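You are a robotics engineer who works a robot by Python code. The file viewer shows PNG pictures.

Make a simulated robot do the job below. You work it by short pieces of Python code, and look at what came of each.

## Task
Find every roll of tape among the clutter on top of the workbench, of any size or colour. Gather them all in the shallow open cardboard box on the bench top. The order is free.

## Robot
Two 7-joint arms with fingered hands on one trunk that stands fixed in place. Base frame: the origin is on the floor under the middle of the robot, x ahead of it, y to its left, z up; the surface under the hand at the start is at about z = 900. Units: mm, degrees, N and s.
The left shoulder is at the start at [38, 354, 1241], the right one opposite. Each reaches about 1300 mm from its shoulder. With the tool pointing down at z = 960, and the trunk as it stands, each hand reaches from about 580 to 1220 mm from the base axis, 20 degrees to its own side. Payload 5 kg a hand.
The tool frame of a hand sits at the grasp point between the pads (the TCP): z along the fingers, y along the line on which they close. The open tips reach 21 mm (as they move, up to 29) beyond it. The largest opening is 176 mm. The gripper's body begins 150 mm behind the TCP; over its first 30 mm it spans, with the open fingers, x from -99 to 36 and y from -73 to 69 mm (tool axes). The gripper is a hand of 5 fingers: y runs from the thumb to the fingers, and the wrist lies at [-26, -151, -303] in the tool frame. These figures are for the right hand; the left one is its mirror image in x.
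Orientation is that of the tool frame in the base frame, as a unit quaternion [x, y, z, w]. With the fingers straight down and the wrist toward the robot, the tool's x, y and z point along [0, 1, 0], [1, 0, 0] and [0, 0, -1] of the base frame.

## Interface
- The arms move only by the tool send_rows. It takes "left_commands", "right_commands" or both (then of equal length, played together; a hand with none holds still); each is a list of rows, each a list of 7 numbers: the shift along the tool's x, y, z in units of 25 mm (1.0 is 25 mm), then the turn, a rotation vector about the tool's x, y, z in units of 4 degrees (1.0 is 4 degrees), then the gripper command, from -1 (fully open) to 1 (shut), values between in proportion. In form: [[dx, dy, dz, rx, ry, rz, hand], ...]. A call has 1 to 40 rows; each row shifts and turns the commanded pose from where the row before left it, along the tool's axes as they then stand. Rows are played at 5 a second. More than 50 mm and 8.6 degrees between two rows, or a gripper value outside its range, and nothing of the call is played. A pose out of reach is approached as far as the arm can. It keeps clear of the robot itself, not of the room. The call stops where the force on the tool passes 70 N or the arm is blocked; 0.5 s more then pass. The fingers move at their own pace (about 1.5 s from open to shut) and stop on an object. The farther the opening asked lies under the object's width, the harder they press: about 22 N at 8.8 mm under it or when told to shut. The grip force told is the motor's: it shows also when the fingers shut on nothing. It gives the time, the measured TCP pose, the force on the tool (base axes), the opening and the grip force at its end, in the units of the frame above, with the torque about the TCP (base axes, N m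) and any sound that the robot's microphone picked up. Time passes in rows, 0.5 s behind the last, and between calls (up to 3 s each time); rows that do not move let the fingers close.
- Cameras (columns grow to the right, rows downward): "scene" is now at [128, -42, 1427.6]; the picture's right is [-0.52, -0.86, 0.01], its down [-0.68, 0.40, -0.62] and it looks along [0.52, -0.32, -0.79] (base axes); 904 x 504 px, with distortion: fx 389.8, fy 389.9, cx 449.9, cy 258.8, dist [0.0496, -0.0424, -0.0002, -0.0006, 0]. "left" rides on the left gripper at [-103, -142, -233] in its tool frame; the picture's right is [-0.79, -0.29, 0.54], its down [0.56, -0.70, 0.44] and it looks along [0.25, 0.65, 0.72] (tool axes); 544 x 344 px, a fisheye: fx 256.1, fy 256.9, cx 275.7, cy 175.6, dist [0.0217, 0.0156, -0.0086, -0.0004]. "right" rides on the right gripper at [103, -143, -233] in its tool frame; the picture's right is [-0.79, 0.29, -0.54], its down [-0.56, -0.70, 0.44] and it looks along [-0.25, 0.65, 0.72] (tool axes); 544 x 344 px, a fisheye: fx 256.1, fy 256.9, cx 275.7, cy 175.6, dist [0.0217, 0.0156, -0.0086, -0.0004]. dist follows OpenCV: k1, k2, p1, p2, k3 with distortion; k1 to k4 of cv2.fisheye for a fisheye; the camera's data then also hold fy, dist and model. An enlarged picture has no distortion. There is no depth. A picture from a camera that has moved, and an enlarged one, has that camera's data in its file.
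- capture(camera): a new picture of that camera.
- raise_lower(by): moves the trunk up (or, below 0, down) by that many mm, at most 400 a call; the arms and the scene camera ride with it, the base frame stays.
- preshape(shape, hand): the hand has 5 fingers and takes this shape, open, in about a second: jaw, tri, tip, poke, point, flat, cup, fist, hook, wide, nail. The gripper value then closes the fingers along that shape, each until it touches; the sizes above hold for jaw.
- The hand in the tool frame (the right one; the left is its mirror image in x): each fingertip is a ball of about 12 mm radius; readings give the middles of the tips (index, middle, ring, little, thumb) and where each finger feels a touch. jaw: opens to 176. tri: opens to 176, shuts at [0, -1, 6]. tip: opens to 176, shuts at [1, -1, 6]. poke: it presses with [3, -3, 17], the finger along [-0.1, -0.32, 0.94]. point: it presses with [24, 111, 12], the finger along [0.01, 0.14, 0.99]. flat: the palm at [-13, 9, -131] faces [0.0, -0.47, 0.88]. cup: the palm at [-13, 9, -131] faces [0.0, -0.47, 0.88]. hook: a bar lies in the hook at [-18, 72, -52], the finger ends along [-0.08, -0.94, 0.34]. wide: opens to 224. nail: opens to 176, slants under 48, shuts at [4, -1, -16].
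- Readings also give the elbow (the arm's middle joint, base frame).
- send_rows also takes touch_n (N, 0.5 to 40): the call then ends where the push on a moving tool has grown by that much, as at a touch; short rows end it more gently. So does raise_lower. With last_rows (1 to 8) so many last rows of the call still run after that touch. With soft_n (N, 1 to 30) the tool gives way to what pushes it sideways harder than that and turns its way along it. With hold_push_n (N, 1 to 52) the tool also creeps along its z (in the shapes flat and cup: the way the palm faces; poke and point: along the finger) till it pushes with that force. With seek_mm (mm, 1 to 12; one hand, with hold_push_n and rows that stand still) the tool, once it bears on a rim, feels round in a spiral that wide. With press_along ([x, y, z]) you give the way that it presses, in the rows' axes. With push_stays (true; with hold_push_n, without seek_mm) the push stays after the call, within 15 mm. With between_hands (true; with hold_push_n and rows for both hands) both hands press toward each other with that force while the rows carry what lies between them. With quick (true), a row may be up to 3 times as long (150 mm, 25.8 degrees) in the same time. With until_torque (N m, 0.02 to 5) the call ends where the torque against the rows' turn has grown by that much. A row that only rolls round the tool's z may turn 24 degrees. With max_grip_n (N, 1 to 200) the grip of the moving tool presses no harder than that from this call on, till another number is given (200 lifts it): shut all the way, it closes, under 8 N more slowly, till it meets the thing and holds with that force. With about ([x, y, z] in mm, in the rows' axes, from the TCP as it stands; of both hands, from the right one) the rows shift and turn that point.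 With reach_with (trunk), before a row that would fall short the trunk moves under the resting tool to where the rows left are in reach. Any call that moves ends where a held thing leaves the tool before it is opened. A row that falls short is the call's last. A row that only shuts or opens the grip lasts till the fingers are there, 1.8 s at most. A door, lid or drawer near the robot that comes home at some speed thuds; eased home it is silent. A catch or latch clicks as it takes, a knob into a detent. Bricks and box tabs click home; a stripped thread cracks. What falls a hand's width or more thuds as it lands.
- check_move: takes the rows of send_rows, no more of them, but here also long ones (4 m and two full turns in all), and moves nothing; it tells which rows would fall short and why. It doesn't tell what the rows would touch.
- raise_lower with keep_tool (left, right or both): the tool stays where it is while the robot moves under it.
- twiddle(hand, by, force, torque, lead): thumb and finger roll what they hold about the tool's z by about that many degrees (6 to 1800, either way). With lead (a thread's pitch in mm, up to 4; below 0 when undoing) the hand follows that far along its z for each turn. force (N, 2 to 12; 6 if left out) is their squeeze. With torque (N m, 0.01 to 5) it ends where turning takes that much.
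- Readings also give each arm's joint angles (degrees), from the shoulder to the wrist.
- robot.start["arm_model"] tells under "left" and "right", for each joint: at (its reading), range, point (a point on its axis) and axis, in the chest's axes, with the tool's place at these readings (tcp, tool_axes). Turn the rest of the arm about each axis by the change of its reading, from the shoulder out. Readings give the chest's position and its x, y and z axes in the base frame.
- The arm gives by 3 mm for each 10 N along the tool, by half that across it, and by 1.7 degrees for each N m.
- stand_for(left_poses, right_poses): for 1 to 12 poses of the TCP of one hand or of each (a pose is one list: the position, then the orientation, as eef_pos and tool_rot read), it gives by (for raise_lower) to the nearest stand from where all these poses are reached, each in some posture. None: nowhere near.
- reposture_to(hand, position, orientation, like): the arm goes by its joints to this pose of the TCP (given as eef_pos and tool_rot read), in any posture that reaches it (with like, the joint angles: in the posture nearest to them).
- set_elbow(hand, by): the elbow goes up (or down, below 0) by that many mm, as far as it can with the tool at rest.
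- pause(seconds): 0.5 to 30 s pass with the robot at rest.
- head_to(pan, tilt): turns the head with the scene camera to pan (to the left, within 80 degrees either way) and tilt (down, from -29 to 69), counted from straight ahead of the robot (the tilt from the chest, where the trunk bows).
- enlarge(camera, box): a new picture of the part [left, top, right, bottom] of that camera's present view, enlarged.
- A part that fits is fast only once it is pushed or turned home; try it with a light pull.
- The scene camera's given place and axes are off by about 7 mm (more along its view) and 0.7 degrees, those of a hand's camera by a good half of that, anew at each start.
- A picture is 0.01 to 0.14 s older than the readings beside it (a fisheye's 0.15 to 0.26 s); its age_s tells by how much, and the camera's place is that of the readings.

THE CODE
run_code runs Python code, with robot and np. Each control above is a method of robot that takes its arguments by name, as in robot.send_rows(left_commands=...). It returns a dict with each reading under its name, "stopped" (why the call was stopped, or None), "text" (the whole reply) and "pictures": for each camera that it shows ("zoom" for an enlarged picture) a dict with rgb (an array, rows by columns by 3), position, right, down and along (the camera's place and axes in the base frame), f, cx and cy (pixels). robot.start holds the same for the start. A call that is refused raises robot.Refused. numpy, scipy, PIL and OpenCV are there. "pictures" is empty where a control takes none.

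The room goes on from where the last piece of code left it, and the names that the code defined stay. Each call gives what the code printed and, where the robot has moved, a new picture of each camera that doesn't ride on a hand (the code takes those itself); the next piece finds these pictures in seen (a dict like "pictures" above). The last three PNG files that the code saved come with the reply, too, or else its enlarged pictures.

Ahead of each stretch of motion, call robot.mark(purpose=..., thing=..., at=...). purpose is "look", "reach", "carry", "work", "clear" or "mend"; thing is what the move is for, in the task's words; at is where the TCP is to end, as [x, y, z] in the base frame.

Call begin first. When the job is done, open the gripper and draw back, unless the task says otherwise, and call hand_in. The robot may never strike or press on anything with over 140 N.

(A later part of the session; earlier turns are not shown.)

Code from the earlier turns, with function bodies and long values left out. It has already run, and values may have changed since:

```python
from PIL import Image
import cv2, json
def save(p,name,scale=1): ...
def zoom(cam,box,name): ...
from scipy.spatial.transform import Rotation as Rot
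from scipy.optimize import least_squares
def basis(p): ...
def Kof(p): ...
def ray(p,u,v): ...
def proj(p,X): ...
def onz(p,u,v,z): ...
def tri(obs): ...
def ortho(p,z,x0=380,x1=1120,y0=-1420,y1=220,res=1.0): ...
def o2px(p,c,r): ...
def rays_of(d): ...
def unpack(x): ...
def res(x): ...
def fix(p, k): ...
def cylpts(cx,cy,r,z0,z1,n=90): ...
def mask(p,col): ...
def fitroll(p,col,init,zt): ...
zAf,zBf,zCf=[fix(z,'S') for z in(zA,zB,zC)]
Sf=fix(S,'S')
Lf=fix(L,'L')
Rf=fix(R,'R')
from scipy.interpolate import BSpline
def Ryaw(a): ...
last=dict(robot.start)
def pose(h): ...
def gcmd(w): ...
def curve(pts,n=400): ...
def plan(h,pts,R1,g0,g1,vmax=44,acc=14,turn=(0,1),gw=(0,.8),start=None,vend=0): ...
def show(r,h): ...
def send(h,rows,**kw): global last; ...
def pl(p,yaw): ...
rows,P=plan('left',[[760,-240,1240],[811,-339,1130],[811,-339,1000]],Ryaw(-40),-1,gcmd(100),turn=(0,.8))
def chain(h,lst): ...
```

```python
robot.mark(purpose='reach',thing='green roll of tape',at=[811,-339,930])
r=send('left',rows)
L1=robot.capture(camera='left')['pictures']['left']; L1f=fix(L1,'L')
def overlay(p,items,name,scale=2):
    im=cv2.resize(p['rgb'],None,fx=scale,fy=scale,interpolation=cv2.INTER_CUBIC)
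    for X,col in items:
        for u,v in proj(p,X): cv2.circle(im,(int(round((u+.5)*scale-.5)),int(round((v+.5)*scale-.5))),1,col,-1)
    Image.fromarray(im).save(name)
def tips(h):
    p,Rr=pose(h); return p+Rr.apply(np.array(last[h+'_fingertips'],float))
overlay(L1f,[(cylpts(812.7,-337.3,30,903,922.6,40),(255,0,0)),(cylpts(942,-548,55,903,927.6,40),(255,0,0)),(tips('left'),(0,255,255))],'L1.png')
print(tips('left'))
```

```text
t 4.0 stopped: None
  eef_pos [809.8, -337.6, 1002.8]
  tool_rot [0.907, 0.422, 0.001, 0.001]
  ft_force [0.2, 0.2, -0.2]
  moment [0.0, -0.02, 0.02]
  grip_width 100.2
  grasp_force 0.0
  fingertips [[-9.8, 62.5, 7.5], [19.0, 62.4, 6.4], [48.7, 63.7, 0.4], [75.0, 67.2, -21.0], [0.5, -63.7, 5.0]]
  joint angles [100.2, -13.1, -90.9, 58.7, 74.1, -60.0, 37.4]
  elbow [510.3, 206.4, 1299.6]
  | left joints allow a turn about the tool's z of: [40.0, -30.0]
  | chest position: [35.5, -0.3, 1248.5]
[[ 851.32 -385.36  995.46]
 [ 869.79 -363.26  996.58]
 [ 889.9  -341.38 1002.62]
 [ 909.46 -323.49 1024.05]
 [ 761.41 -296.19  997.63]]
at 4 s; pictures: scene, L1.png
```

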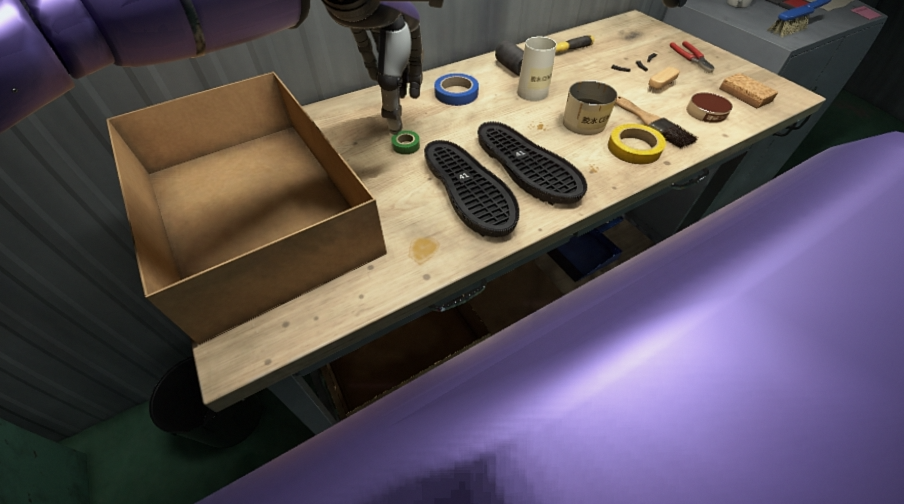

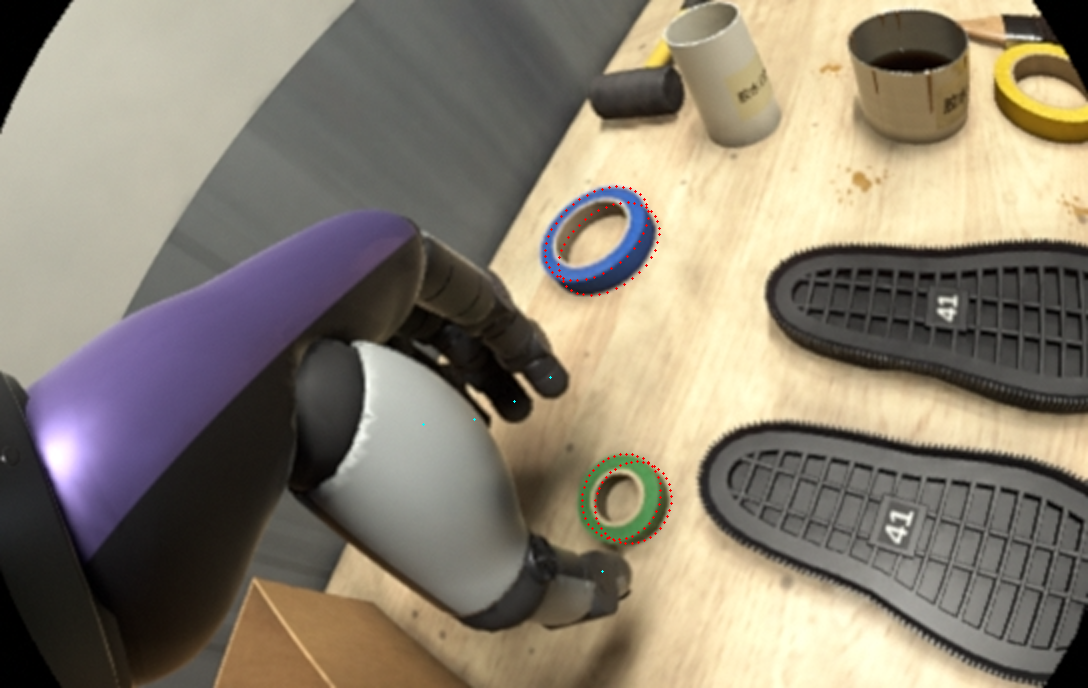

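```python
def support(p,col,near=None):
    m=mask(p,col); cs,_=cv2.findContours(m,cv2.RETR_EXTERNAL,cv2.CHAIN_APPROX_NONE)
    c=max(cs,key=cv2.contourArea)[:,0].astype(float)
    a=np.linspace(0,2*np.pi,36,endpoint=False); D=np.c_[np.cos(a),np.sin(a)]
    return D,(c@D.T).max(0)+.5
def fitmulti(ps,col,r,hh,init):
    ss=[support(p,col) for p in ps]
    def f(x): return np.concatenate([((proj(p,cylpts(x[0],x[1],r,x[2],x[2]+hh))@D.T).max(0)-s)/p['f']*np.linalg.norm(p['position']-x) for p,(D,s) in zip(ps,ss)])
    s=least_squares(f,init,loss='soft_l1'); return s.x,np.abs(s.fun).max()
zl=robot.enlarge(camera='left',box=[240,200,380,300])['pictures']['zoom']; zlf=fix(zl,'L')
print(fitmulti([zAf,zlf],'green',30,19.5,[812,-337,903]),fitmulti([zAf,L1f],'green',30,19.5,[812,-337,903]))
print(fitmulti([zAf,L1f,Rf],'blue',55,24.5,[942,-548,903]))
for zt in(900,903): print(fitroll(zlf,'green',[810,-340,30,20],zt))
overlay(zlf,[(cylpts(812.7,-337.3,30,903,922.6,40),(255,0,0)),(tips('left'),(0,255,255))],'L1z.png',1)
```

```text
(array([ 816.62, -337.12,  900.92]), np.float64(4.515726966927504)) (array([ 817.49, -337.43,  900.52]), np.float64(4.938410829641137))
(array([ 950.23, -551.16,  898.64]), np.float64(47.371705377528095))
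(array([ 822.7 , -335.55,   32.33,    7.78]), np.float64(5.334175682971875))
(array([ 821.04, -335.47,   32.04,    7.71]), np.float64(5.33417530924828))
at 4 s; pictures: L1z.png
```

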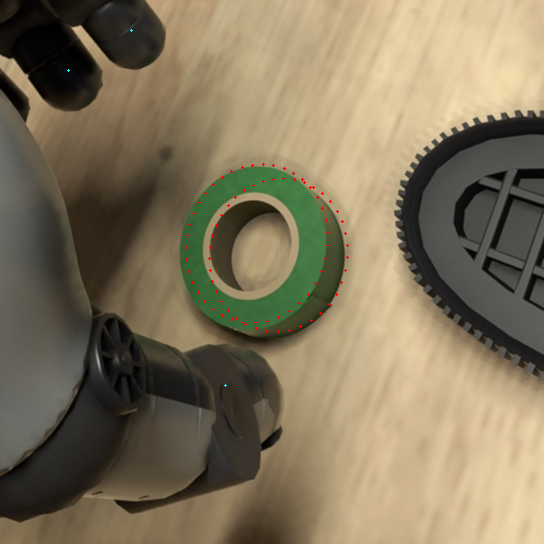

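```python
g=gcmd(92)
rows,P=plan('left',[[814,-339.3,975],[814,-339.3,929]],Ryaw(-40),gcmd(100),g,vmax=25,acc=9,vend=1)
print(P)
r=send('left',rows)
rows=[[0,0,1.5/25,0,0,0,g]]*8+[[0,0,-1.5/25,0,0,0,g]]
r=send('left',rows,touch_n=2,last_rows=1)
print(tips('left'))
zl=robot.enlarge(camera='left',box=[220,150,380,320])['pictures']['zoom']; zlf=fix(zl,'L')
overlay(zlf,[(cylpts(816,-337,30,901,920.6,40),(255,0,0)),(tips('left'),(0,255,255))],'L2z.png',1)
```

```text
[[ 810.49 -337.88  997.92]
 [ 811.8  -338.41  986.02]
 [ 813.13 -338.95  967.05]
 [ 813.82 -339.23  947.48]
 [ 813.98 -339.29  934.72]
 [ 814.   -339.3   929.  ]]
t 6.4 stopped: None
  eef_pos [814.7, -338.5, 926.3]
  tool_rot [0.906, 0.423, 0.001, -0.002]
  ft_force [-0.6, -0.9, 0.2]
  moment [-0.02, 0.03, 0.01]
  grip_width 92.4
  grasp_force 0.0
  fingertips [[-9.4, 57.8, 7.4], [18.6, 57.7, 6.4], [48.8, 59.3, 0.2], [75.1, 63.6, -21.1], [-0.1, -60.1, 5.6]]
  joint angles [95.0, -13.7, -93.6, 57.3, 70.7, -56.3, 38.0]
  elbow [508.6, 198.8, 1260.0]
  | left joints allow a turn about the tool's z of: [40.0, -30.0]
  | chest position: [34.4, 0.3, 1251.6]
t 8.5 stopped: None
  eef_pos [813.8, -339.3, 922.5]
  tool_rot [0.906, 0.423, 0.001, -0.001]
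  ft_force [-0.9, 0.6, 0.4]
  moment [0.01, 0.0, -0.03]
  grip_width 92.0
  grasp_force 0.1
  fingertips [[-9.4, 57.8, 7.4], [18.6, 57.7, 6.4], [48.8, 59.3, 0.2], [75.1, 63.6, -21.1], [-0.1, -60.1, 5.6]]
  joint angles [94.7, -13.6, -93.7, 57.4, 70.1, -56.1, 38.3]
  elbow [511.9, 203.1, 1255.5]
  | left joints allow a turn about the tool's z of: [40.0, -30.0]
  | a touch in row 6; it went on from row 9
  | chest position: [34.3, 0.5, 1251.6]
[[ 852.08 -383.6   915.02]
 [ 869.98 -362.07  916.09]
 [ 890.6  -339.96  922.37]
 [ 910.76 -322.62  943.74]
 [ 767.67 -300.77  916.96]]
at 9 s; pictures: scene, L2z.png
```

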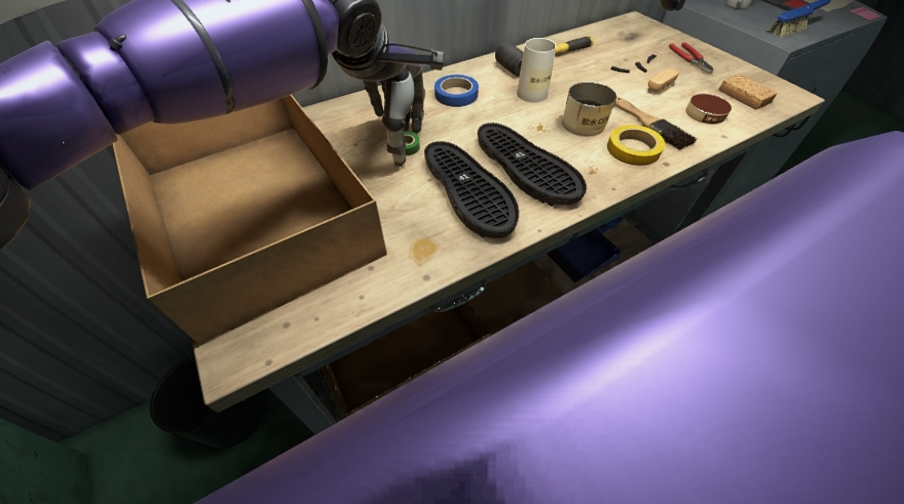

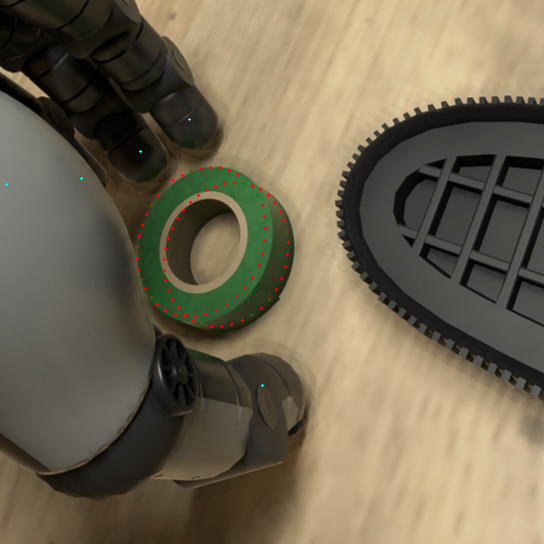

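```python
gG=gcmd(38)
r=send('left',[[0,0,0,0,0,0,gG]]*2,max_grip_n=14)
zl=robot.enlarge(camera='left',box=[220,150,380,320])['pictures']['zoom']; save(zl,'L3z.png')
```

```text
t 10.1 stopped: None
  eef_pos [813.7, -339.4, 922.7]
  tool_rot [0.906, 0.423, 0.001, -0.001]
  ft_force [-0.3, 0.2, 0.3]
  moment [-0.02, -0.02, -0.03]
  grip_width 50.2
  grasp_force 13.7
  fingertips [[-9.5, 35.7, 7.2], [18.7, 37.3, 7.1], [47.9, 30.6, -0.6], [75.0, 33.0, -20.7], [-0.4, -41.6, 5.0]]
  joint angles [94.7, -13.7, -93.7, 57.3, 70.2, -56.1, 38.2]
  elbow [512.6, 201.3, 1253.3]
  | left_touch: [[-7.2, 27.8, 7.0], [16.5, 27.1, 7.4], -, -, [2.6, -30.8, 4.9]]
  | left joints allow a turn about the tool's z of: [40.0, -30.0]
  | chest position: [34.2, 0.5, 1251.6]
at 10 s; pictures: scene, L3z.png
```

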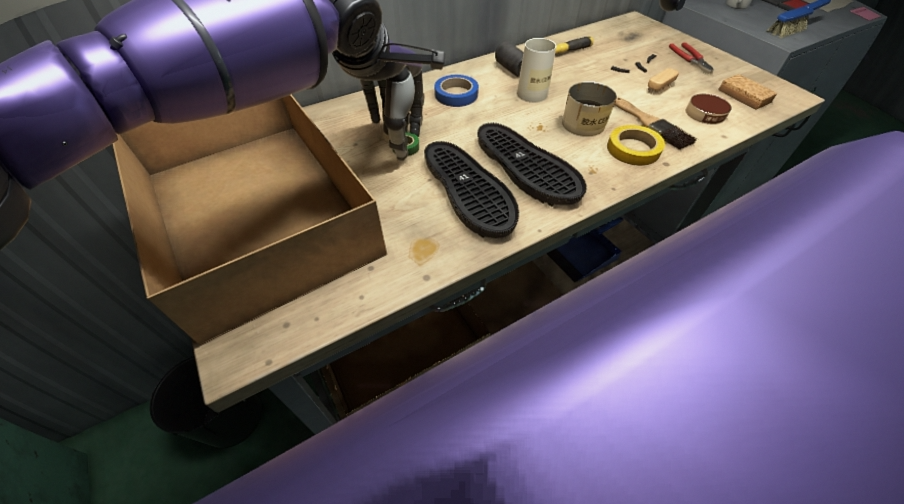

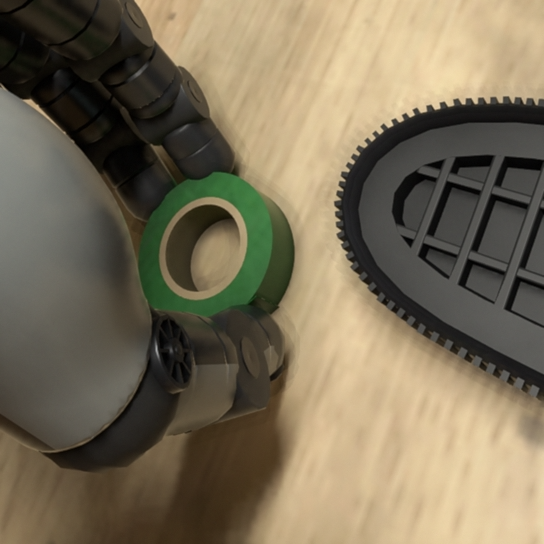

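```python
BOX=np.array([[540,142],[552,-166.5],[1007.5,-145.6],[994.5,162.6]])
def wallpts():
    out=[]
    for i in range(4):
        for t in np.linspace(0,1,60):
            q=BOX[i]*(1-t)+BOX[(i+1)%4]*t
            for z in(1033,1000,960,920): out.append([*q,z])
    return np.array(out)
WP=wallpts()
def clear(h,rows,ylim=(-116,127),pts=WP,start=None,zmax=24):
    p,Rr=start or pose(h); lo=np.array([-101 if h=='right' else -42,ylim[0],-226]);hi=np.array([42 if h=='right' else 101,ylim[1],zmax]); out=[]
    for w in rows:
        p=p+Rr.apply(np.array(w[:3])*25); Rr=Rr*Rot.from_rotvec(np.radians(np.array(w[3:6])*4))
        q=Rr.inv().apply(pts-p); out.append(np.linalg.norm(np.maximum(0,np.maximum(lo-q,q-hi)),axis=1).min())
    return np.round(out)
rows,P=plan('left',[[814,-339,1010],[812,-335,1115],[795,-195,1125],[777,-52,1115],[775,-55,1010],[775,-55,935]],Ryaw(-20),gG,gG,vmax=42,acc=11,turn=(.15,.75),vend=1)
c=clear('left',rows,(-100,80)); print(np.c_[P,c])
t=robot.check_move(left_commands=rows)['text']; print(t)
if c.min()>20 and t.startswith('every row'):
    robot.mark(purpose='carry',thing='green roll of tape',at=[775,-55,926])
    r=send('left',rows)
    L4=robot.capture(camera='left')['pictures']['left']; save(L4,'L4.png',2)
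```

```text
[[ 813.72 -339.36  930.     43.  ]
 [ 813.75 -339.21  947.74   43.  ]
 [ 813.7  -338.67  975.91   42.  ]
 [ 813.32 -336.57 1014.45   40.  ]
 [ 812.27 -330.37 1053.74   34.  ]
 [ 809.79 -313.54 1089.39   37.  ]
 [ 805.55 -281.   1111.18   54.  ]
 [ 800.75 -242.46 1119.58   63.  ]
 [ 795.88 -202.99 1121.63   65.  ]
 [ 790.97 -163.46 1120.95   64.  ]
 [ 786.01 -124.29 1116.03   59.  ]
 [ 781.16  -88.   1101.     44.  ]
 [ 777.6   -65.   1069.46   25.  ]
 [ 775.94  -57.15 1030.54   29.  ]
 [ 775.25  -55.19  991.06   31.  ]
 [ 775.05  -54.98  961.94   32.  ]
 [ 775.    -55.    943.25   32.  ]
 [ 775.    -55.    935.     32.  ]]
every row is in reach
left fingertips at the last pose, as now bent (base frame): [[806.0, -77.0, 928.0], [817.0, -50.0, 928.0], [820.0, -20.0, 935.0], [832.0, 4.0, 956.0], [736.0, -41.0, 930.0]]
t 14.2 stopped: None
  eef_pos [774.3, -54.6, 933.4]
  tool_rot [0.818, 0.575, -0.004, -0.002]
  ft_force [-0.2, -0.8, -0.6]
  moment [-0.03, 0.05, 0.04]
  grip_width 49.3
  grasp_force 14.1
  fingertips [[-9.5, 35.7, 7.2], [19.0, 36.7, 6.7], [47.9, 30.6, -0.6], [75.0, 33.0, -20.7], [-0.4, -41.6, 5.0]]
  joint angles [98.4, 17.7, -95.7, 99.5, 58.7, -69.1, 69.7]
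  elbow [522.1, 474.1, 1283.1]
  | left_touch: [[-7.4, 27.2, 6.6], [16.6, 26.6, 7.1], -, -, [2.1, -31.1, 5.1]]
  | left joints allow a turn about the tool's z of: [130.0, -130.0]
  | chest position: [34.9, -0.9, 1250.4]
at 14 s; pictures: scene, L4.png
```

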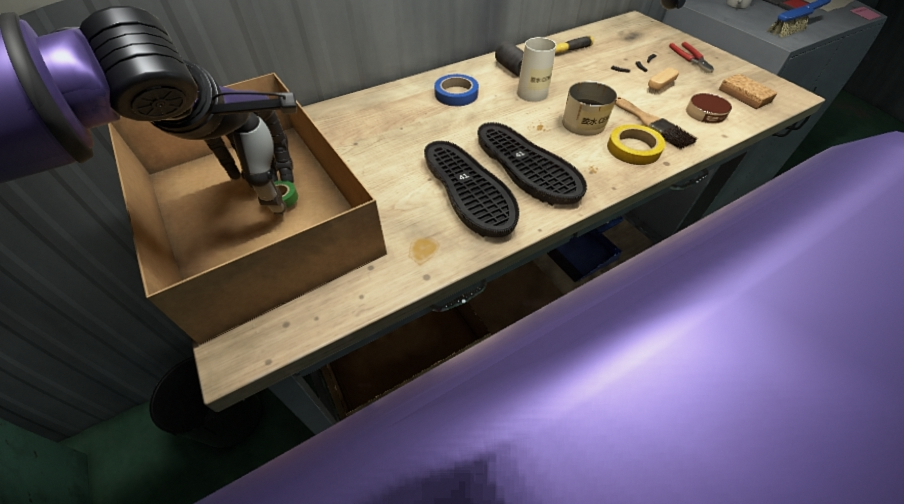

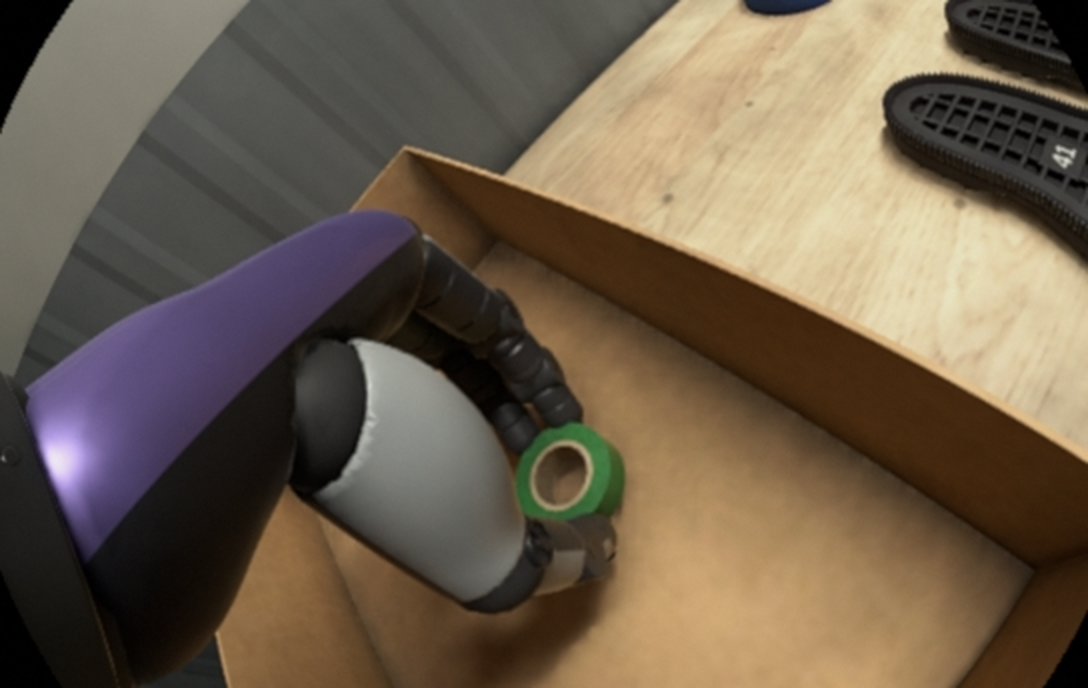

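```python
r=send('left',[[0,0,1.5/25,0,0,0,gG]]*9,touch_n=2)
for z in (0,700,900,1000): print(z,onz(Lf,175,275,z),onz(Lf,135,320,z),onz(Sf,0,430,z),onz(Sf,85,455,z))
print(ray(Lf,115,130),ray(Lf,175,275),Lf['position'])
```

```text
t 16.5 stopped: stopped in row 9 (left hand): the force on the tool changed by as much as was asked; the commanded pose now lies on the row's line, as far along as the tool got
  eef_pos [773.8, -53.3, 925.9]
  tool_rot [0.818, 0.576, -0.004, -0.001]
  ft_force [-0.9, 0.6, -0.2]
  moment [-0.03, -0.09, 0.04]
  grip_width 50.0
  grasp_force 13.9
  fingertips [[-9.5, 35.7, 7.2], [20.1, 35.2, 5.6], [47.9, 30.6, -0.6], [75.0, 33.0, -20.7], [-0.4, -41.6, 5.0]]
  joint angles [97.7, 17.7, -95.9, 99.5, 57.9, -68.9, 69.9]
  elbow [521.7, 469.8, 1275.8]
  | left_touch: [[-7.1, 26.8, 8.2], [17.0, 27.7, 6.3], -, -, [2.0, -31.9, 4.4]]
  | left joints allow a turn about the tool's z of: [130.0, -130.0]
  | chest position: [34.5, -0.8, 1250.4]
  | stopped in row 9 (left hand): the force on the tool changed by as much as was asked; the commanded pose now lies on the row's line, as far along as the tool got
0 [1600.69 1737.95    0.  ] [1346.96 2583.85    0.  ] [1249.59 1152.86    0.  ] [1003.5   857.86    0.  ]
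700 [1104.19  861.71  700.  ] [ 967.46 1317.56  700.  ] [700.12 567.   700.  ] [574.56 416.48 700.  ]
900 [962.33 611.36 900.  ] [859.03 955.76 900.  ] [543.13 399.61 900.  ] [452.   290.37 900.  ]
1000 [ 891.4   486.19 1000.  ] [ 804.81  774.86 1000.  ] [ 464.63  315.91 1000.  ] [ 390.73  227.32 1000.  ]
[ 0.8   0.57 -0.19] [ 0.4   0.71 -0.57] [ 523.95 -162.29 1518.05]
at 16 s; pictures: scene
```

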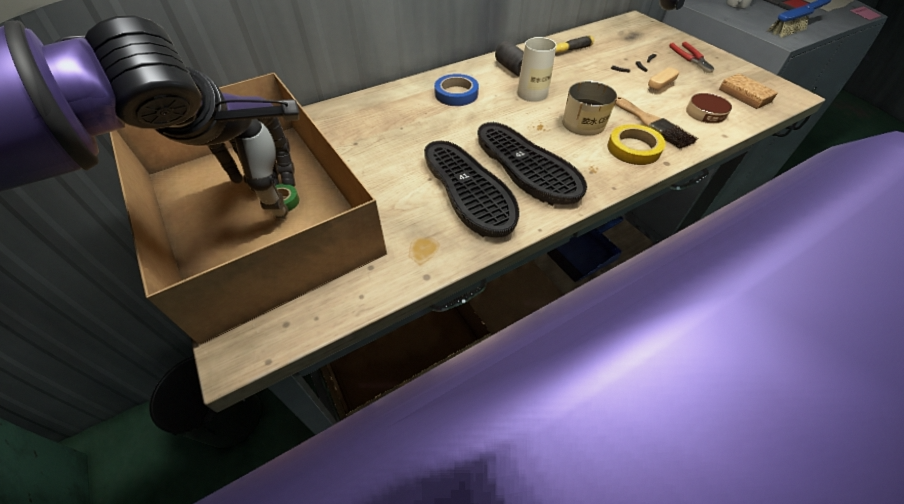

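```python
go=gcmd(90)
rows,P=plan('left',[[774,-53,1010],[772,-50,1130],[745,130,1150],[690,400,1160]],Ryaw(0),go,-1,vmax=46,acc=14,turn=(.25,.95),gw=(.35,.9))
c=clear('left',rows,(-105,100)); print(np.c_[P,c])
rows=[[0,0,0,0,0,0,go]]+rows
t=robot.check_move(left_commands=rows)['text']; print(t)
if c.min()>15 and t.startswith('every row'):
    robot.mark(purpose='clear',thing='green roll of tape',at=[690,400,1160])
    r=send('left',rows)
    L5=robot.capture(camera='left')['pictures']['left']; save(L5,'L5.png',2)
```

```text
[[ 773.82  -53.26  935.16   26.  ]
 [ 773.81  -53.02  957.64   26.  ]
 [ 773.54  -51.66  993.32   28.  ]
 [ 772.47  -46.04 1036.35   33.  ]
 [ 769.83  -30.88 1076.79   52.  ]
 [ 765.09   -1.57 1108.04   55.  ]
 [ 758.89   37.17 1126.37   69.  ]
 [ 751.84   78.79 1136.55   79.  ]
 [ 744.32  121.11 1142.9    85.  ]
 [ 736.49  163.62 1147.31   90.  ]
 [ 728.43  206.19 1150.62   93.  ]
 [ 720.2   248.78 1153.26  106.  ]
 [ 711.84  291.36 1155.47  135.  ]
 [ 703.35  333.94 1157.39  170.  ]
 [ 696.31  368.92 1158.82  201.  ]
 [ 691.84  390.93 1159.66  221.  ]
 [ 690.    400.   1160.    229.  ]]
every row is in reach
left fingertips at the last pose, as now bent (base frame): [[729.0, 388.0, 1153.0], [729.0, 418.0, 1154.0], [723.0, 446.0, 1160.0], [726.0, 473.0, 1181.0], [651.0, 398.0, 1154.0]]
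t 21.8 stopped: None
  eef_pos [693.2, 398.0, 1160.6]
  tool_rot [0.709, 0.705, 0.002, 0.004]
  ft_force [-1.0, -0.1, 0.4]
  moment [0.04, -0.01, 0.0]
  grip_width 169.7
  grasp_force 0.1
  fingertips [[-10.8, 99.8, 6.2], [18.8, 100.5, 6.4], [47.9, 100.9, 1.5], [75.7, 97.8, -32.7], [0.2, -101.0, 4.1]]
  joint angles [112.7, 64.7, -83.7, 121.4, 77.3, -84.5, 56.6]
  elbow [268.4, 787.8, 1335.2]
  | left joints allow a turn about the tool's z of: [200.0, -140.0]
  | chest position: [34.5, -0.6, 1252.7]
at 23 s; pictures: scene, L5.png
```

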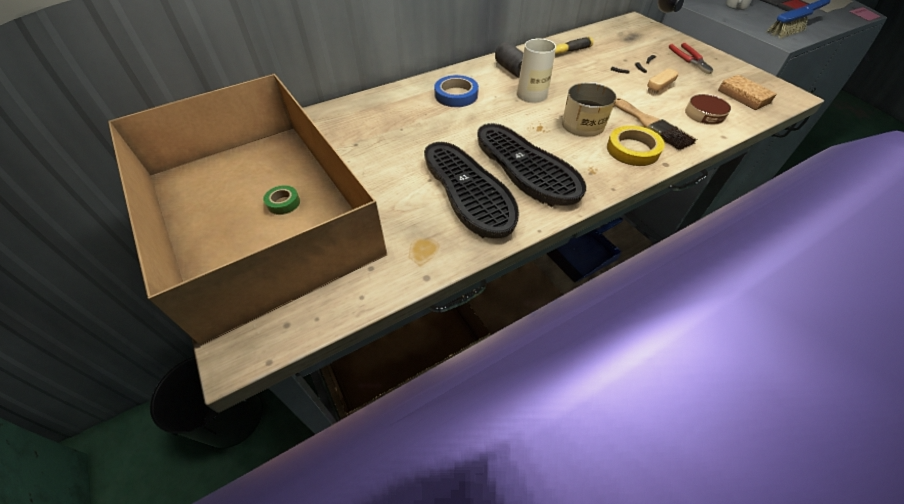

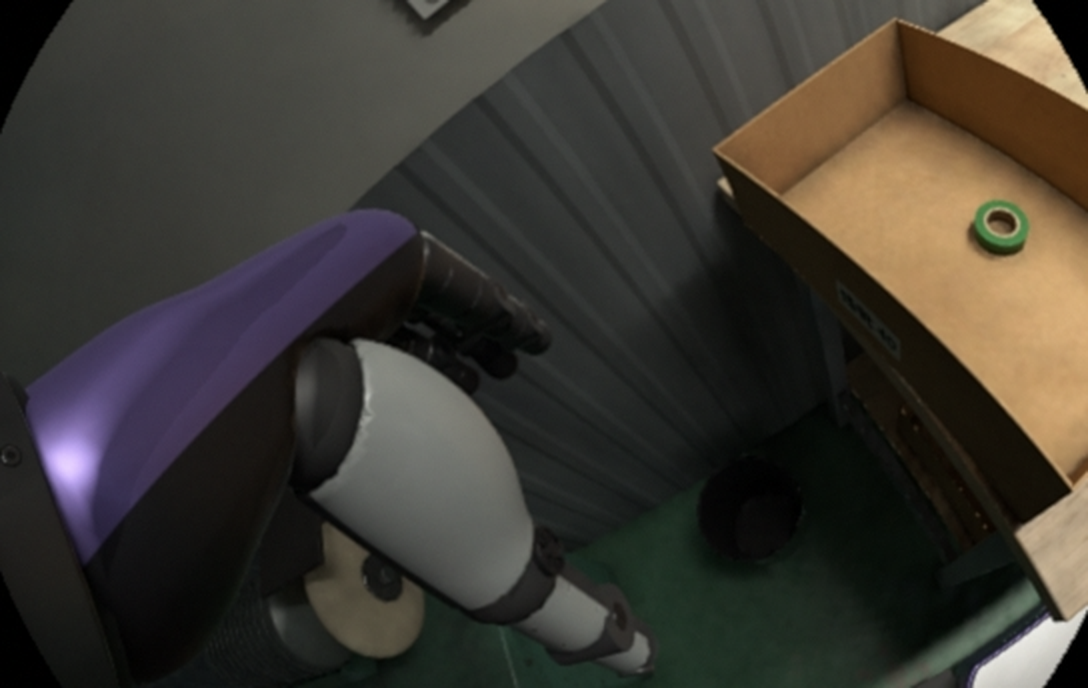

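```python
robot.mark(purpose='reach',thing='yellow roll of tape',at=[546,-765,923])
r=robot.preshape(shape='tri',hand='right'); last=r; show(r,'right')
print(chain('right',[([546,-765,1100],-40),([546,-765,923],-40),([546,-765,1100],-40),([690,45,1100],10),([690,45,926],10),([690,45,1100],10),([946,-550,1100],0),([946,-550,923],0),([946,-550,1100],0),([865,55,1100],15),([865,55,926],15),([865,55,1120],15),([680,-400,1160],0)]))
R1=robot.capture(camera='right')['pictures']['right']; save(R1,'R1.png',2)
```

```text
t 24.0 stopped: None
  eef_pos [569.2, -567.9, 1252.7]
  tool_rot [0.706, 0.708, -0.001, 0.001]
  ft_force [0.2, -0.3, -0.6]
  moment [-0.05, -0.03, -0.03]
  grip_width 174.1
  grasp_force 0.0
  fingertips [[15.6, 100.3, 6.3], [-14.6, 99.9, 6.9], [-43.8, -12.9, -87.9], [-63.8, -15.8, -99.2], [0.6, -101.1, 4.4]]
  joint angles [18.4, 106.2, 17.4, 121.8, 99.4, -76.9, 36.2]
  elbow [31.4, -831.8, 1408.0]
  | chest position: [34.6, -0.5, 1252.7]
Traceback (most recent call last):
  File "code17", line 4, in <module>
    print(chain('right',[([546,-765,1100],-40),([546,-765,923],-40),([546,-765,1100],-40),([690,45,1100],10),([690,45,926],10),([690,45,1100],10),([946,-550,1100],0),([946,-550,923],0),([946,-550,1100],0),([865,55,1100],15),([865,55,926],15),([865,55,1120],15),([680,-400,1160],0)]))
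          ~~~~~^^^^^^^^^^^^^^^^^^^^^^^^^^^^^^^^^^^^^^^^^^^^^^^^^^^^^^^^^^^^^^^^^^^^^^^^^^^^^^^^^^^^^^^^^^^^^^^^^^^^^^^^^^^^^^^^^^^^^^^^^^^^^^^^^^^^^^^^^^^^^^^^^^^^^^^^^^^^^^^^^^^^^^^^^^^^^^^^^^^^^^^^^^^^^^^^^^^^^^^^^^^^^^^^^^^^^^^^^^^^^^^^^^^^^^^^^^^^^^^^^^^^^^^^^^^^^^^^^^^^^^^^^^^
  File "code9", line 7, in chain
    return robot.check_move(**{h+'_commands':rows})['text']
           ~~~~~~~~~~~~~~~~^^^^^^^^^^^^^^^^^^^^^^^^
Refused: row 13 goes too far
at 25 s; pictures: scene
```

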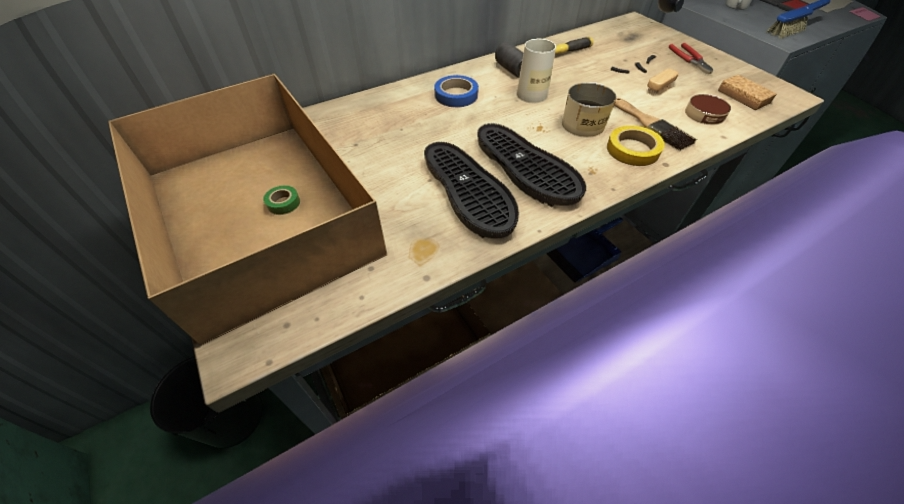

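```python
print(chain('right',[([546,-765,1100],-40),([546,-765,923],-40),([546,-765,1100],-40),([690,45,1100],10),([690,45,926],10),([690,45,1100],10),([946,-550,1100],0),([946,-550,923],0),([946,-550,1100],0),([865,55,1100],15),([865,55,926],15),([865,55,1120],15)]))
print(fitroll(zBf,'yellow',[540,-775,55,25],901), fitroll(zAf,'blue',[940,-545,50,25],901))
print(fitmulti([zBf,L1f],'yellow',55,25,[545,-765,901]))
rows,P=plan('right',[[552,-700,1215],[546,-765,1120],[546,-765,1010]],Ryaw(-40),-1,gcmd(140),turn=(0,.85))
print(P); print(robot.check_move(right_commands=rows)['text'])
```

```text
every row is in reach
right fingertips at the last pose, as now bent (base frame): [[955.0, 95.0, 1116.0], [962.0, 66.0, 1115.0], [861.0, 10.0, 1219.0], [864.0, -10.0, 1230.0], [763.0, 28.0, 1118.0]]
(array([ 545.7 , -764.84,   55.61,   24.98]), np.float64(3.523601781506656)) (array([ 945.44, -549.83,   55.42,   24.7 ]), np.float64(2.0225771248285014))
(array([ 546.22, -765.43,  899.57]), np.float64(65.45983516749297))
[[ 568.19 -575.67 1250.39]
 [ 565.8  -594.3  1244.09]
 [ 562.17 -623.09 1231.88]
 [ 558.27 -654.85 1214.07]
 [ 554.8  -684.01 1192.18]
 [ 551.86 -709.68 1166.24]
 [ 549.5  -731.02 1136.58]
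 [ 547.76 -747.37 1103.87]
 [ 546.64 -758.38 1068.97]
 [ 546.14 -763.56 1037.94]
 [ 546.01 -764.88 1018.16]
 [ 546.   -765.   1010.  ]]
every row is in reach
right fingertips at the last pose, as now bent (base frame): [[630.0, -818.0, 1006.0], [611.0, -841.0, 1005.0], [507.0, -791.0, 1109.0], [492.0, -804.0, 1120.0], [466.0, -700.0, 1008.0]]
at 28 s; pictures: scene
```

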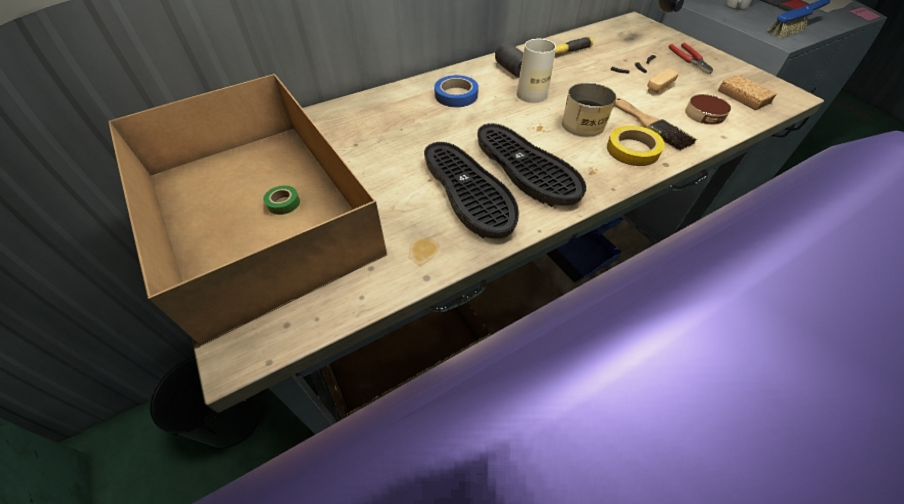

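```python
rows,P=plan('right',[[552,-700,1215],[546,-765,1120],[546,-765,1010]],Ryaw(-37),-1,gcmd(138),turn=(0,.85))
r=send('right',rows)
R2=robot.capture(camera='right')['pictures']['right']; R2f=fix(R2,'R')
T=tips('right'); T0=T[[0,1,4]].copy(); T0[:,2]=901
overlay(R2f,[(cylpts(546,-765,55.5,901,926,50),(255,0,0)),(cylpts(945.5,-550,55.4,901,925.7,40),(255,0,0)),(cylpts(673,-735,48,901,980,40),(0,255,0)),(T,(0,255,255))]+[(cylpts(t[0],t[1],12,901,901,16),(0,0,255)) for t in T0],'R2.png')
print(T)
```

```text
t 33.1 stopped: None
  eef_pos [544.7, -766.2, 1012.7]
  tool_rot [0.894, 0.448, 0.0, 0.001]
  ft_force [-0.7, 0.1, 0.0]
  moment [-0.04, -0.02, 0.02]
  grip_width 138.7
  grasp_force 0.1
  fingertips [[14.9, 81.3, 7.0], [-15.7, 80.9, 6.9], [-44.3, -11.7, -96.0], [-63.1, -14.4, -107.6], [-0.2, -83.3, 4.6]]
  joint angles [-1.5, 62.5, 36.9, 126.9, 49.5, -105.7, 44.5]
  elbow [45.4, -806.3, 1030.0]
  | right joints allow a turn about the tool's z of: [40.0, -140.0]
  | chest position: [34.6, -0.2, 1243.6]
[[ 618.75 -802.94 1005.83]
 [ 600.12 -827.21 1005.96]
 [ 508.72 -794.51 1108.72]
 [ 495.3  -807.94 1120.33]
 [ 477.86 -716.51 1007.95]]
at 34 s; pictures: scene, R2.png
```

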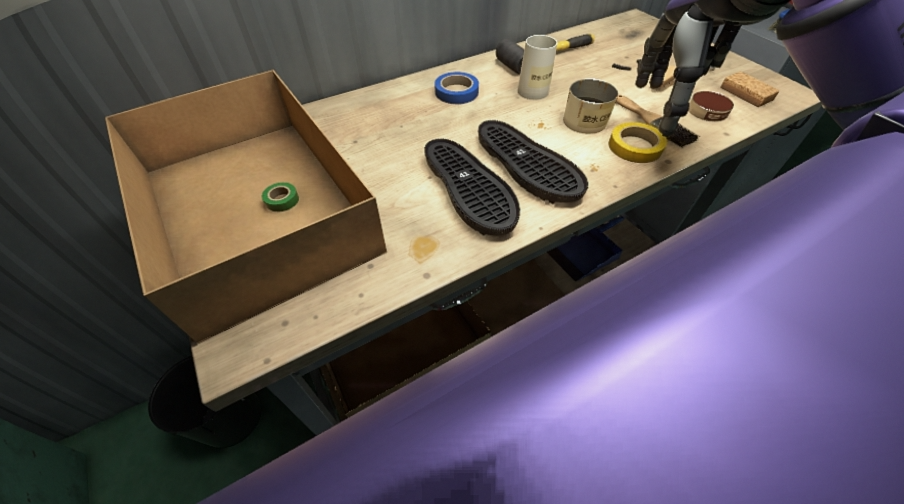

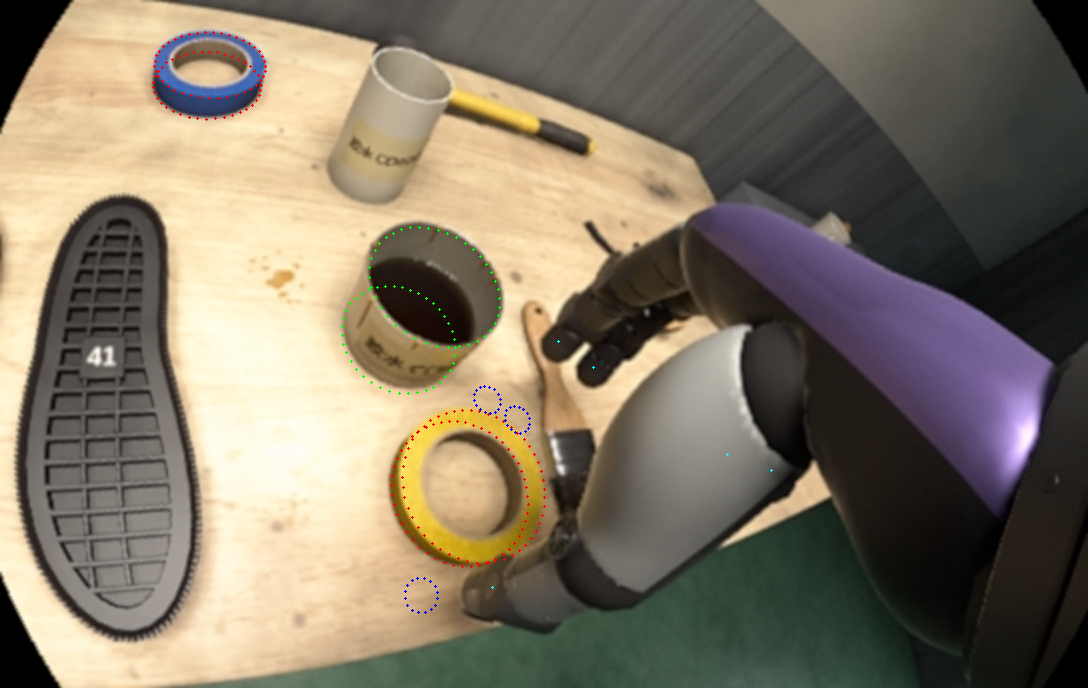

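```python
g=gcmd(136)
rows,P=plan('right',[[547,-765,980],[547,-765,924.5]],Ryaw(-37),gcmd(138),g,vmax=22,acc=7)
print(P)
r=send('right',rows)
zr=robot.enlarge(camera='right',box=[150,120,370,340])['pictures']['zoom']; zrf=fix(zr,'R')
overlay(zrf,[(cylpts(547,-765,55.5,901,926,50),(255,0,0)),(tips('right'),(0,255,255))],'R3z.png',1)
print(tips('right'))
```

```text
[[ 545.01 -766.04 1008.08]
 [ 545.62 -765.72  996.86]
 [ 546.29 -765.37  979.02]
 [ 546.76 -765.13  958.23]
 [ 546.95 -765.03  940.38]
 [ 547.   -765.    929.13]
 [ 547.   -765.    924.5 ]]
t 37.9 stopped: None
  eef_pos [546.0, -764.4, 924.3]
  tool_rot [0.896, 0.443, -0.003, -0.001]
  ft_force [-0.1, -0.2, 0.2]
  moment [0.04, -0.05, -0.03]
  grip_width 137.5
  grasp_force 0.0
  fingertips [[14.7, 80.0, 6.8], [-15.9, 81.2, 7.7], [-42.3, -13.4, -97.2], [-63.1, -14.4, -107.6], [-0.1, -82.1, 4.1]]
  joint angles [-8.0, 56.3, 34.3, 127.4, 41.8, -98.9, 43.9]
  elbow [12.2, -780.6, 984.5]
  | right joints allow a turn about the tool's z of: [40.0, -220.0]
  | chest position: [34.9, 0.1, 1245.9]
[[ 618.45 -801.3   917.08]
 [ 600.82 -826.34  916.31]
 [ 510.28 -789.79 1021.75]
 [ 496.92 -805.7  1032.25]
 [ 480.68 -714.64  920.57]]
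at 39 s; pictures: scene, R3z.png
```

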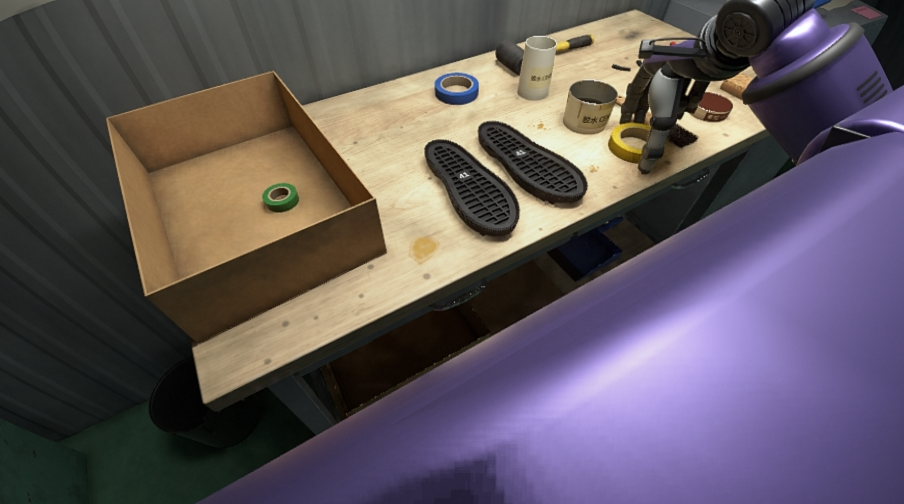

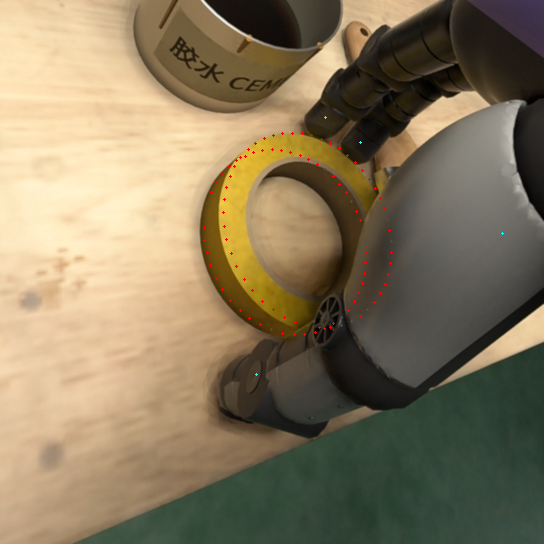

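```python
gY=gcmd(88)
r=send('right',[[0,0,0,0,0,0,gY]]*2,max_grip_n=18)
zr=robot.enlarge(camera='right',box=[150,120,370,340])['pictures']['zoom']; save(zr,'R4z.png')
```

```text
t 42.4 stopped: None
  eef_pos [546.5, -764.2, 924.0]
  tool_rot [0.896, 0.443, -0.002, 0.0]
  ft_force [-0.3, 0.2, 0.2]
  moment [-0.01, -0.03, 0.01]
  grip_width 101.3
  grasp_force 17.7
  fingertips [[15.0, 60.9, 7.2], [-15.3, 60.9, 6.9], [-43.6, -11.2, -108.4], [-62.6, -11.0, -119.0], [0.3, -67.5, 4.9]]
  joint angles [-8.0, 56.3, 34.2, 127.4, 41.7, -98.9, 44.0]
  elbow [12.2, -780.6, 984.5]
  | right_touch: [[11.9, 52.1, 6.6], [-14.3, 52.4, 7.6], -, -, [-1.8, -56.1, 4.8]]
  | right joints allow a turn about the tool's z of: [40.0, -220.0]
  | chest position: [35.1, -0.0, 1245.8]
at 43 s; pictures: scene, R4z.png
```

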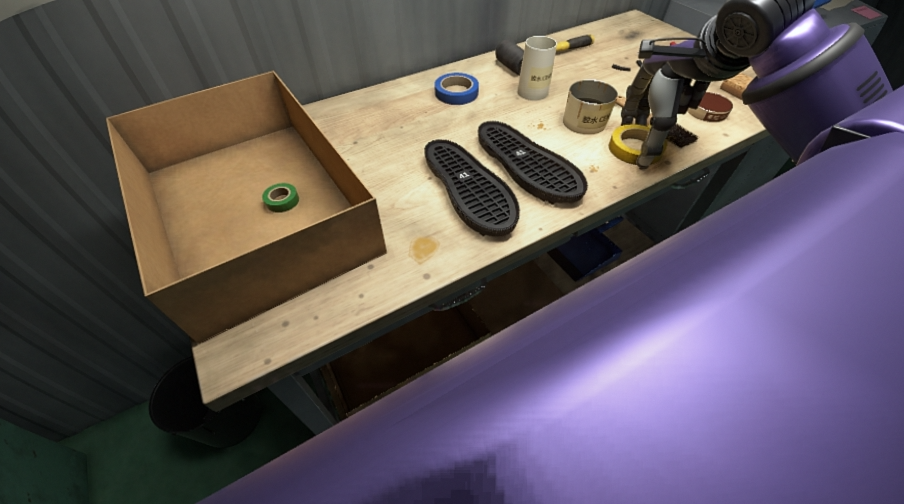

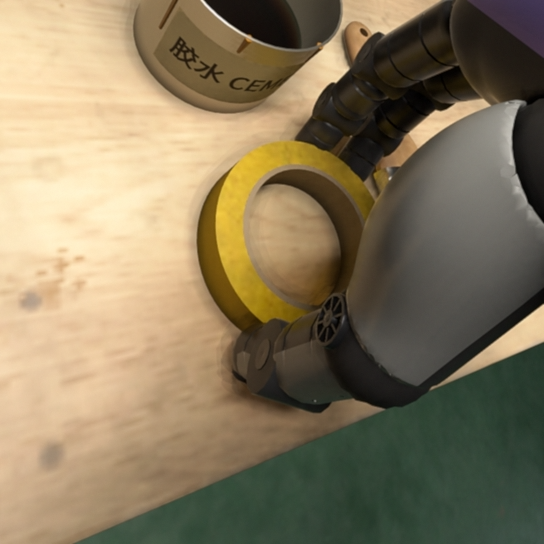

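```python
AM=robot.start['arm_model']
def fk(h,q):
    m=AM[h]; pts=[np.array(p,float) for p in m['point']]; ax=[np.array(a,float) for a in m['axis']]
    Rr=Rot.identity(); t=np.zeros(3); out=[]
    for i in range(7):
        out.append(Rr.apply(pts[i])+t)
        Ri=Rot.from_rotvec(ax[i]/np.linalg.norm(ax[i])*np.radians(q[i]-m['at'][i]))
        t=t+Rr.apply(pts[i]-Ri.apply(pts[i])); Rr=Rr*Ri
    Cx=np.array(last['chest axes']); c0=np.array(last['chest position'])
    return c0+np.array(out)@Cx, c0+(Rr.apply(m['tcp'])+t)@Cx, Rot.from_matrix(Cx.T)*Rr*Rot.from_matrix(np.array(m['tool_axes']).T)
print(fk('right',last['right_joint angles'])[:2])
def family(h,p,yaw):
    rng=np.array(AM[h]['range']); Rt=Ryaw(yaw); q=np.array(last[h+'_joint angles'],float)
    for ez in (950,1000,1050,1100,1200,1300):
        def f(q):
            J,t,Rr=fk(h,q); return np.r_[t-p,(Rr.inv()*Rt).as_rotvec()*300,.05*(J[3,2]-ez)]
        s=least_squares(f,np.clip(q,rng[:,0]+1,rng[:,1]-1),bounds=(rng[:,0],rng[:,1])); q=s.x; J,_,_=fk(h,q)
        seg=np.array([J[3]*(1-u)+J[5]*u for u in np.linspace(0,1,20)])
        print(ez,q.round(0),J[3].round(0),'err',np.abs(s.fun[:6]).max().round(1),'forearm-box',np.linalg.norm(seg[:,None]-WP[None],axis=2).min().round(0))
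family('right',np.array([680,50,926]),15)
family('right',np.array([865,50,926]),15)
rows,P=plan('right',[[546,-764,1000],[548,-755,1100],[600,-400,1125],[665,-30,1135],[681,52,1115],[680,50,1020],[680,50,936]],Ryaw(15),gY,gY,vmax=45,acc=11,turn=(.13,.82),vend=1)
CAN=np.r_[cylpts(675,-736,47,940,980,40),cylpts(843,-714,36,980,1024,40)]
print(np.c_[P,clear('right',rows,(-100,100)),clear('right',rows,(-100,100),CAN)])
print(robot.check_move(right_commands=rows)['text'])
```

```text
(array([[  37.24, -268.2 , 1245.  ],
       [  37.29, -354.  , 1245.07],
       [  20.26, -478.56, 1163.76],
       [  13.59, -780.73,  984.54],
       [ 146.82, -773.95, 1057.39],
       [ 393.93, -693.3 , 1232.33],
       [ 420.54, -713.37, 1188.59]]), array([ 532.26, -764.  ,  930.85]))
950 [  55.    5.  -51.  111.   22. -108.   47.] [ 441. -369.  950.] err 0.0 forearm-box 87.0
1000 [  62.   10.  -59.  111.   30. -104.   55.] [ 470. -410. 1000.] err 0.0 forearm-box 104.0
1050 [  69.   13.  -66.  111.   36. -100.   62.] [ 490. -438. 1050.] err 0.0 forearm-box 126.0
1100 [ 75.  16. -73. 111.  41. -95.  68.] [ 505. -457. 1100.] err 0.0 forearm-box 148.0
1200 [ 88.  18. -86. 111.  50. -85.  77.] [ 521. -475. 1200.] err 0.0 forearm-box 187.0
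1300 [ 101.   18. -100.  111.   56.  -75.   85.] [ 521. -471. 1300.] err 0.0 forearm-box 196.0
950 [ 52. -14. -24.  83.   0. -96.  14.] [ 417. -215.  950.] err 0.0 forearm-box 28.0
1000 [ 61.  -0. -43.  83.  21. -93.  32.] [ 473. -326. 1000.] err 0.0 forearm-box 69.0
1050 [ 68.   6. -55.  83.  32. -88.  41.] [ 498. -374. 1050.] err 0.0 forearm-box 109.0
1100 [ 75.  10. -65.  83.  40. -83.  48.] [ 514. -404. 1100.] err 0.0 forearm-box 139.0
1200 [ 88.  13. -84.  83.  53. -73.  58.] [ 530. -432. 1200.] err 0.0 forearm-box 185.0
1300 [ 101.   12. -102.   83.   65.  -61.   66.] [ 529. -427. 1300.] err 0.0 forearm-box 218.0
[[ 546.46 -764.16  931.43  507.     11.  ]
 [ 546.4  -763.87  949.49  507.     11.  ]
 [ 546.53 -762.24  978.11  505.     10.  ]
 [ 547.58 -754.93 1016.63  498.     13.  ]
 [ 550.81 -733.68 1053.97  476.     50.  ]
 [ 556.07 -698.75 1078.84  442.     75.  ]
 [ 562.08 -658.31 1093.38  404.     89.  ]
 [ 568.34 -616.35 1102.68  365.     99.  ]
 [ 574.72 -573.86 1109.11  327.    108.  ]
 [ 581.21 -531.15 1113.76  290.    117.  ]
 [ 587.8  -488.35 1117.26  254.    135.  ]
 [ 594.51 -445.5  1119.99  219.    164.  ]
 [ 601.34 -402.65 1122.25  185.    201.  ]
 [ 608.3  -359.81 1124.23  153.    243.  ]
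 [ 615.4  -316.98 1126.    122.    289.  ]
 [ 622.61 -274.16 1127.52   95.    331.  ]
 [ 629.92 -231.35 1128.79   76.    373.  ]
 [ 637.32 -188.54 1129.75   73.    418.  ]
 [ 644.8  -145.75 1130.33   73.    457.  ]
 [ 652.38 -102.96 1130.36   73.    493.  ]
 [ 660.03  -60.2  1129.47   72.    529.  ]
 [ 667.77  -17.6  1126.12   71.    567.  ]
 [ 675.25   22.69 1112.88   61.    602.  ]
 [ 679.18   44.   1076.41   34.    617.  ]
 [ 679.97   49.02 1033.31   29.    619.  ]
 [ 680.04   49.95  993.06   30.    619.  ]
 [ 680.01   50.02  963.42   30.    619.  ]
 [ 680.     50.    944.4    30.    619.  ]
 [ 680.     50.    936.     30.    619.  ]]
every row is in reach
right fingertips at the last pose, as now bent (base frame): [[732.0, 81.0, 932.0], [740.0, 52.0, 932.0], [680.0, 6.0, 1052.0], [685.0, -15.0, 1062.0], [612.0, 34.0, 933.0]]
at 46 s; pictures: scene
```

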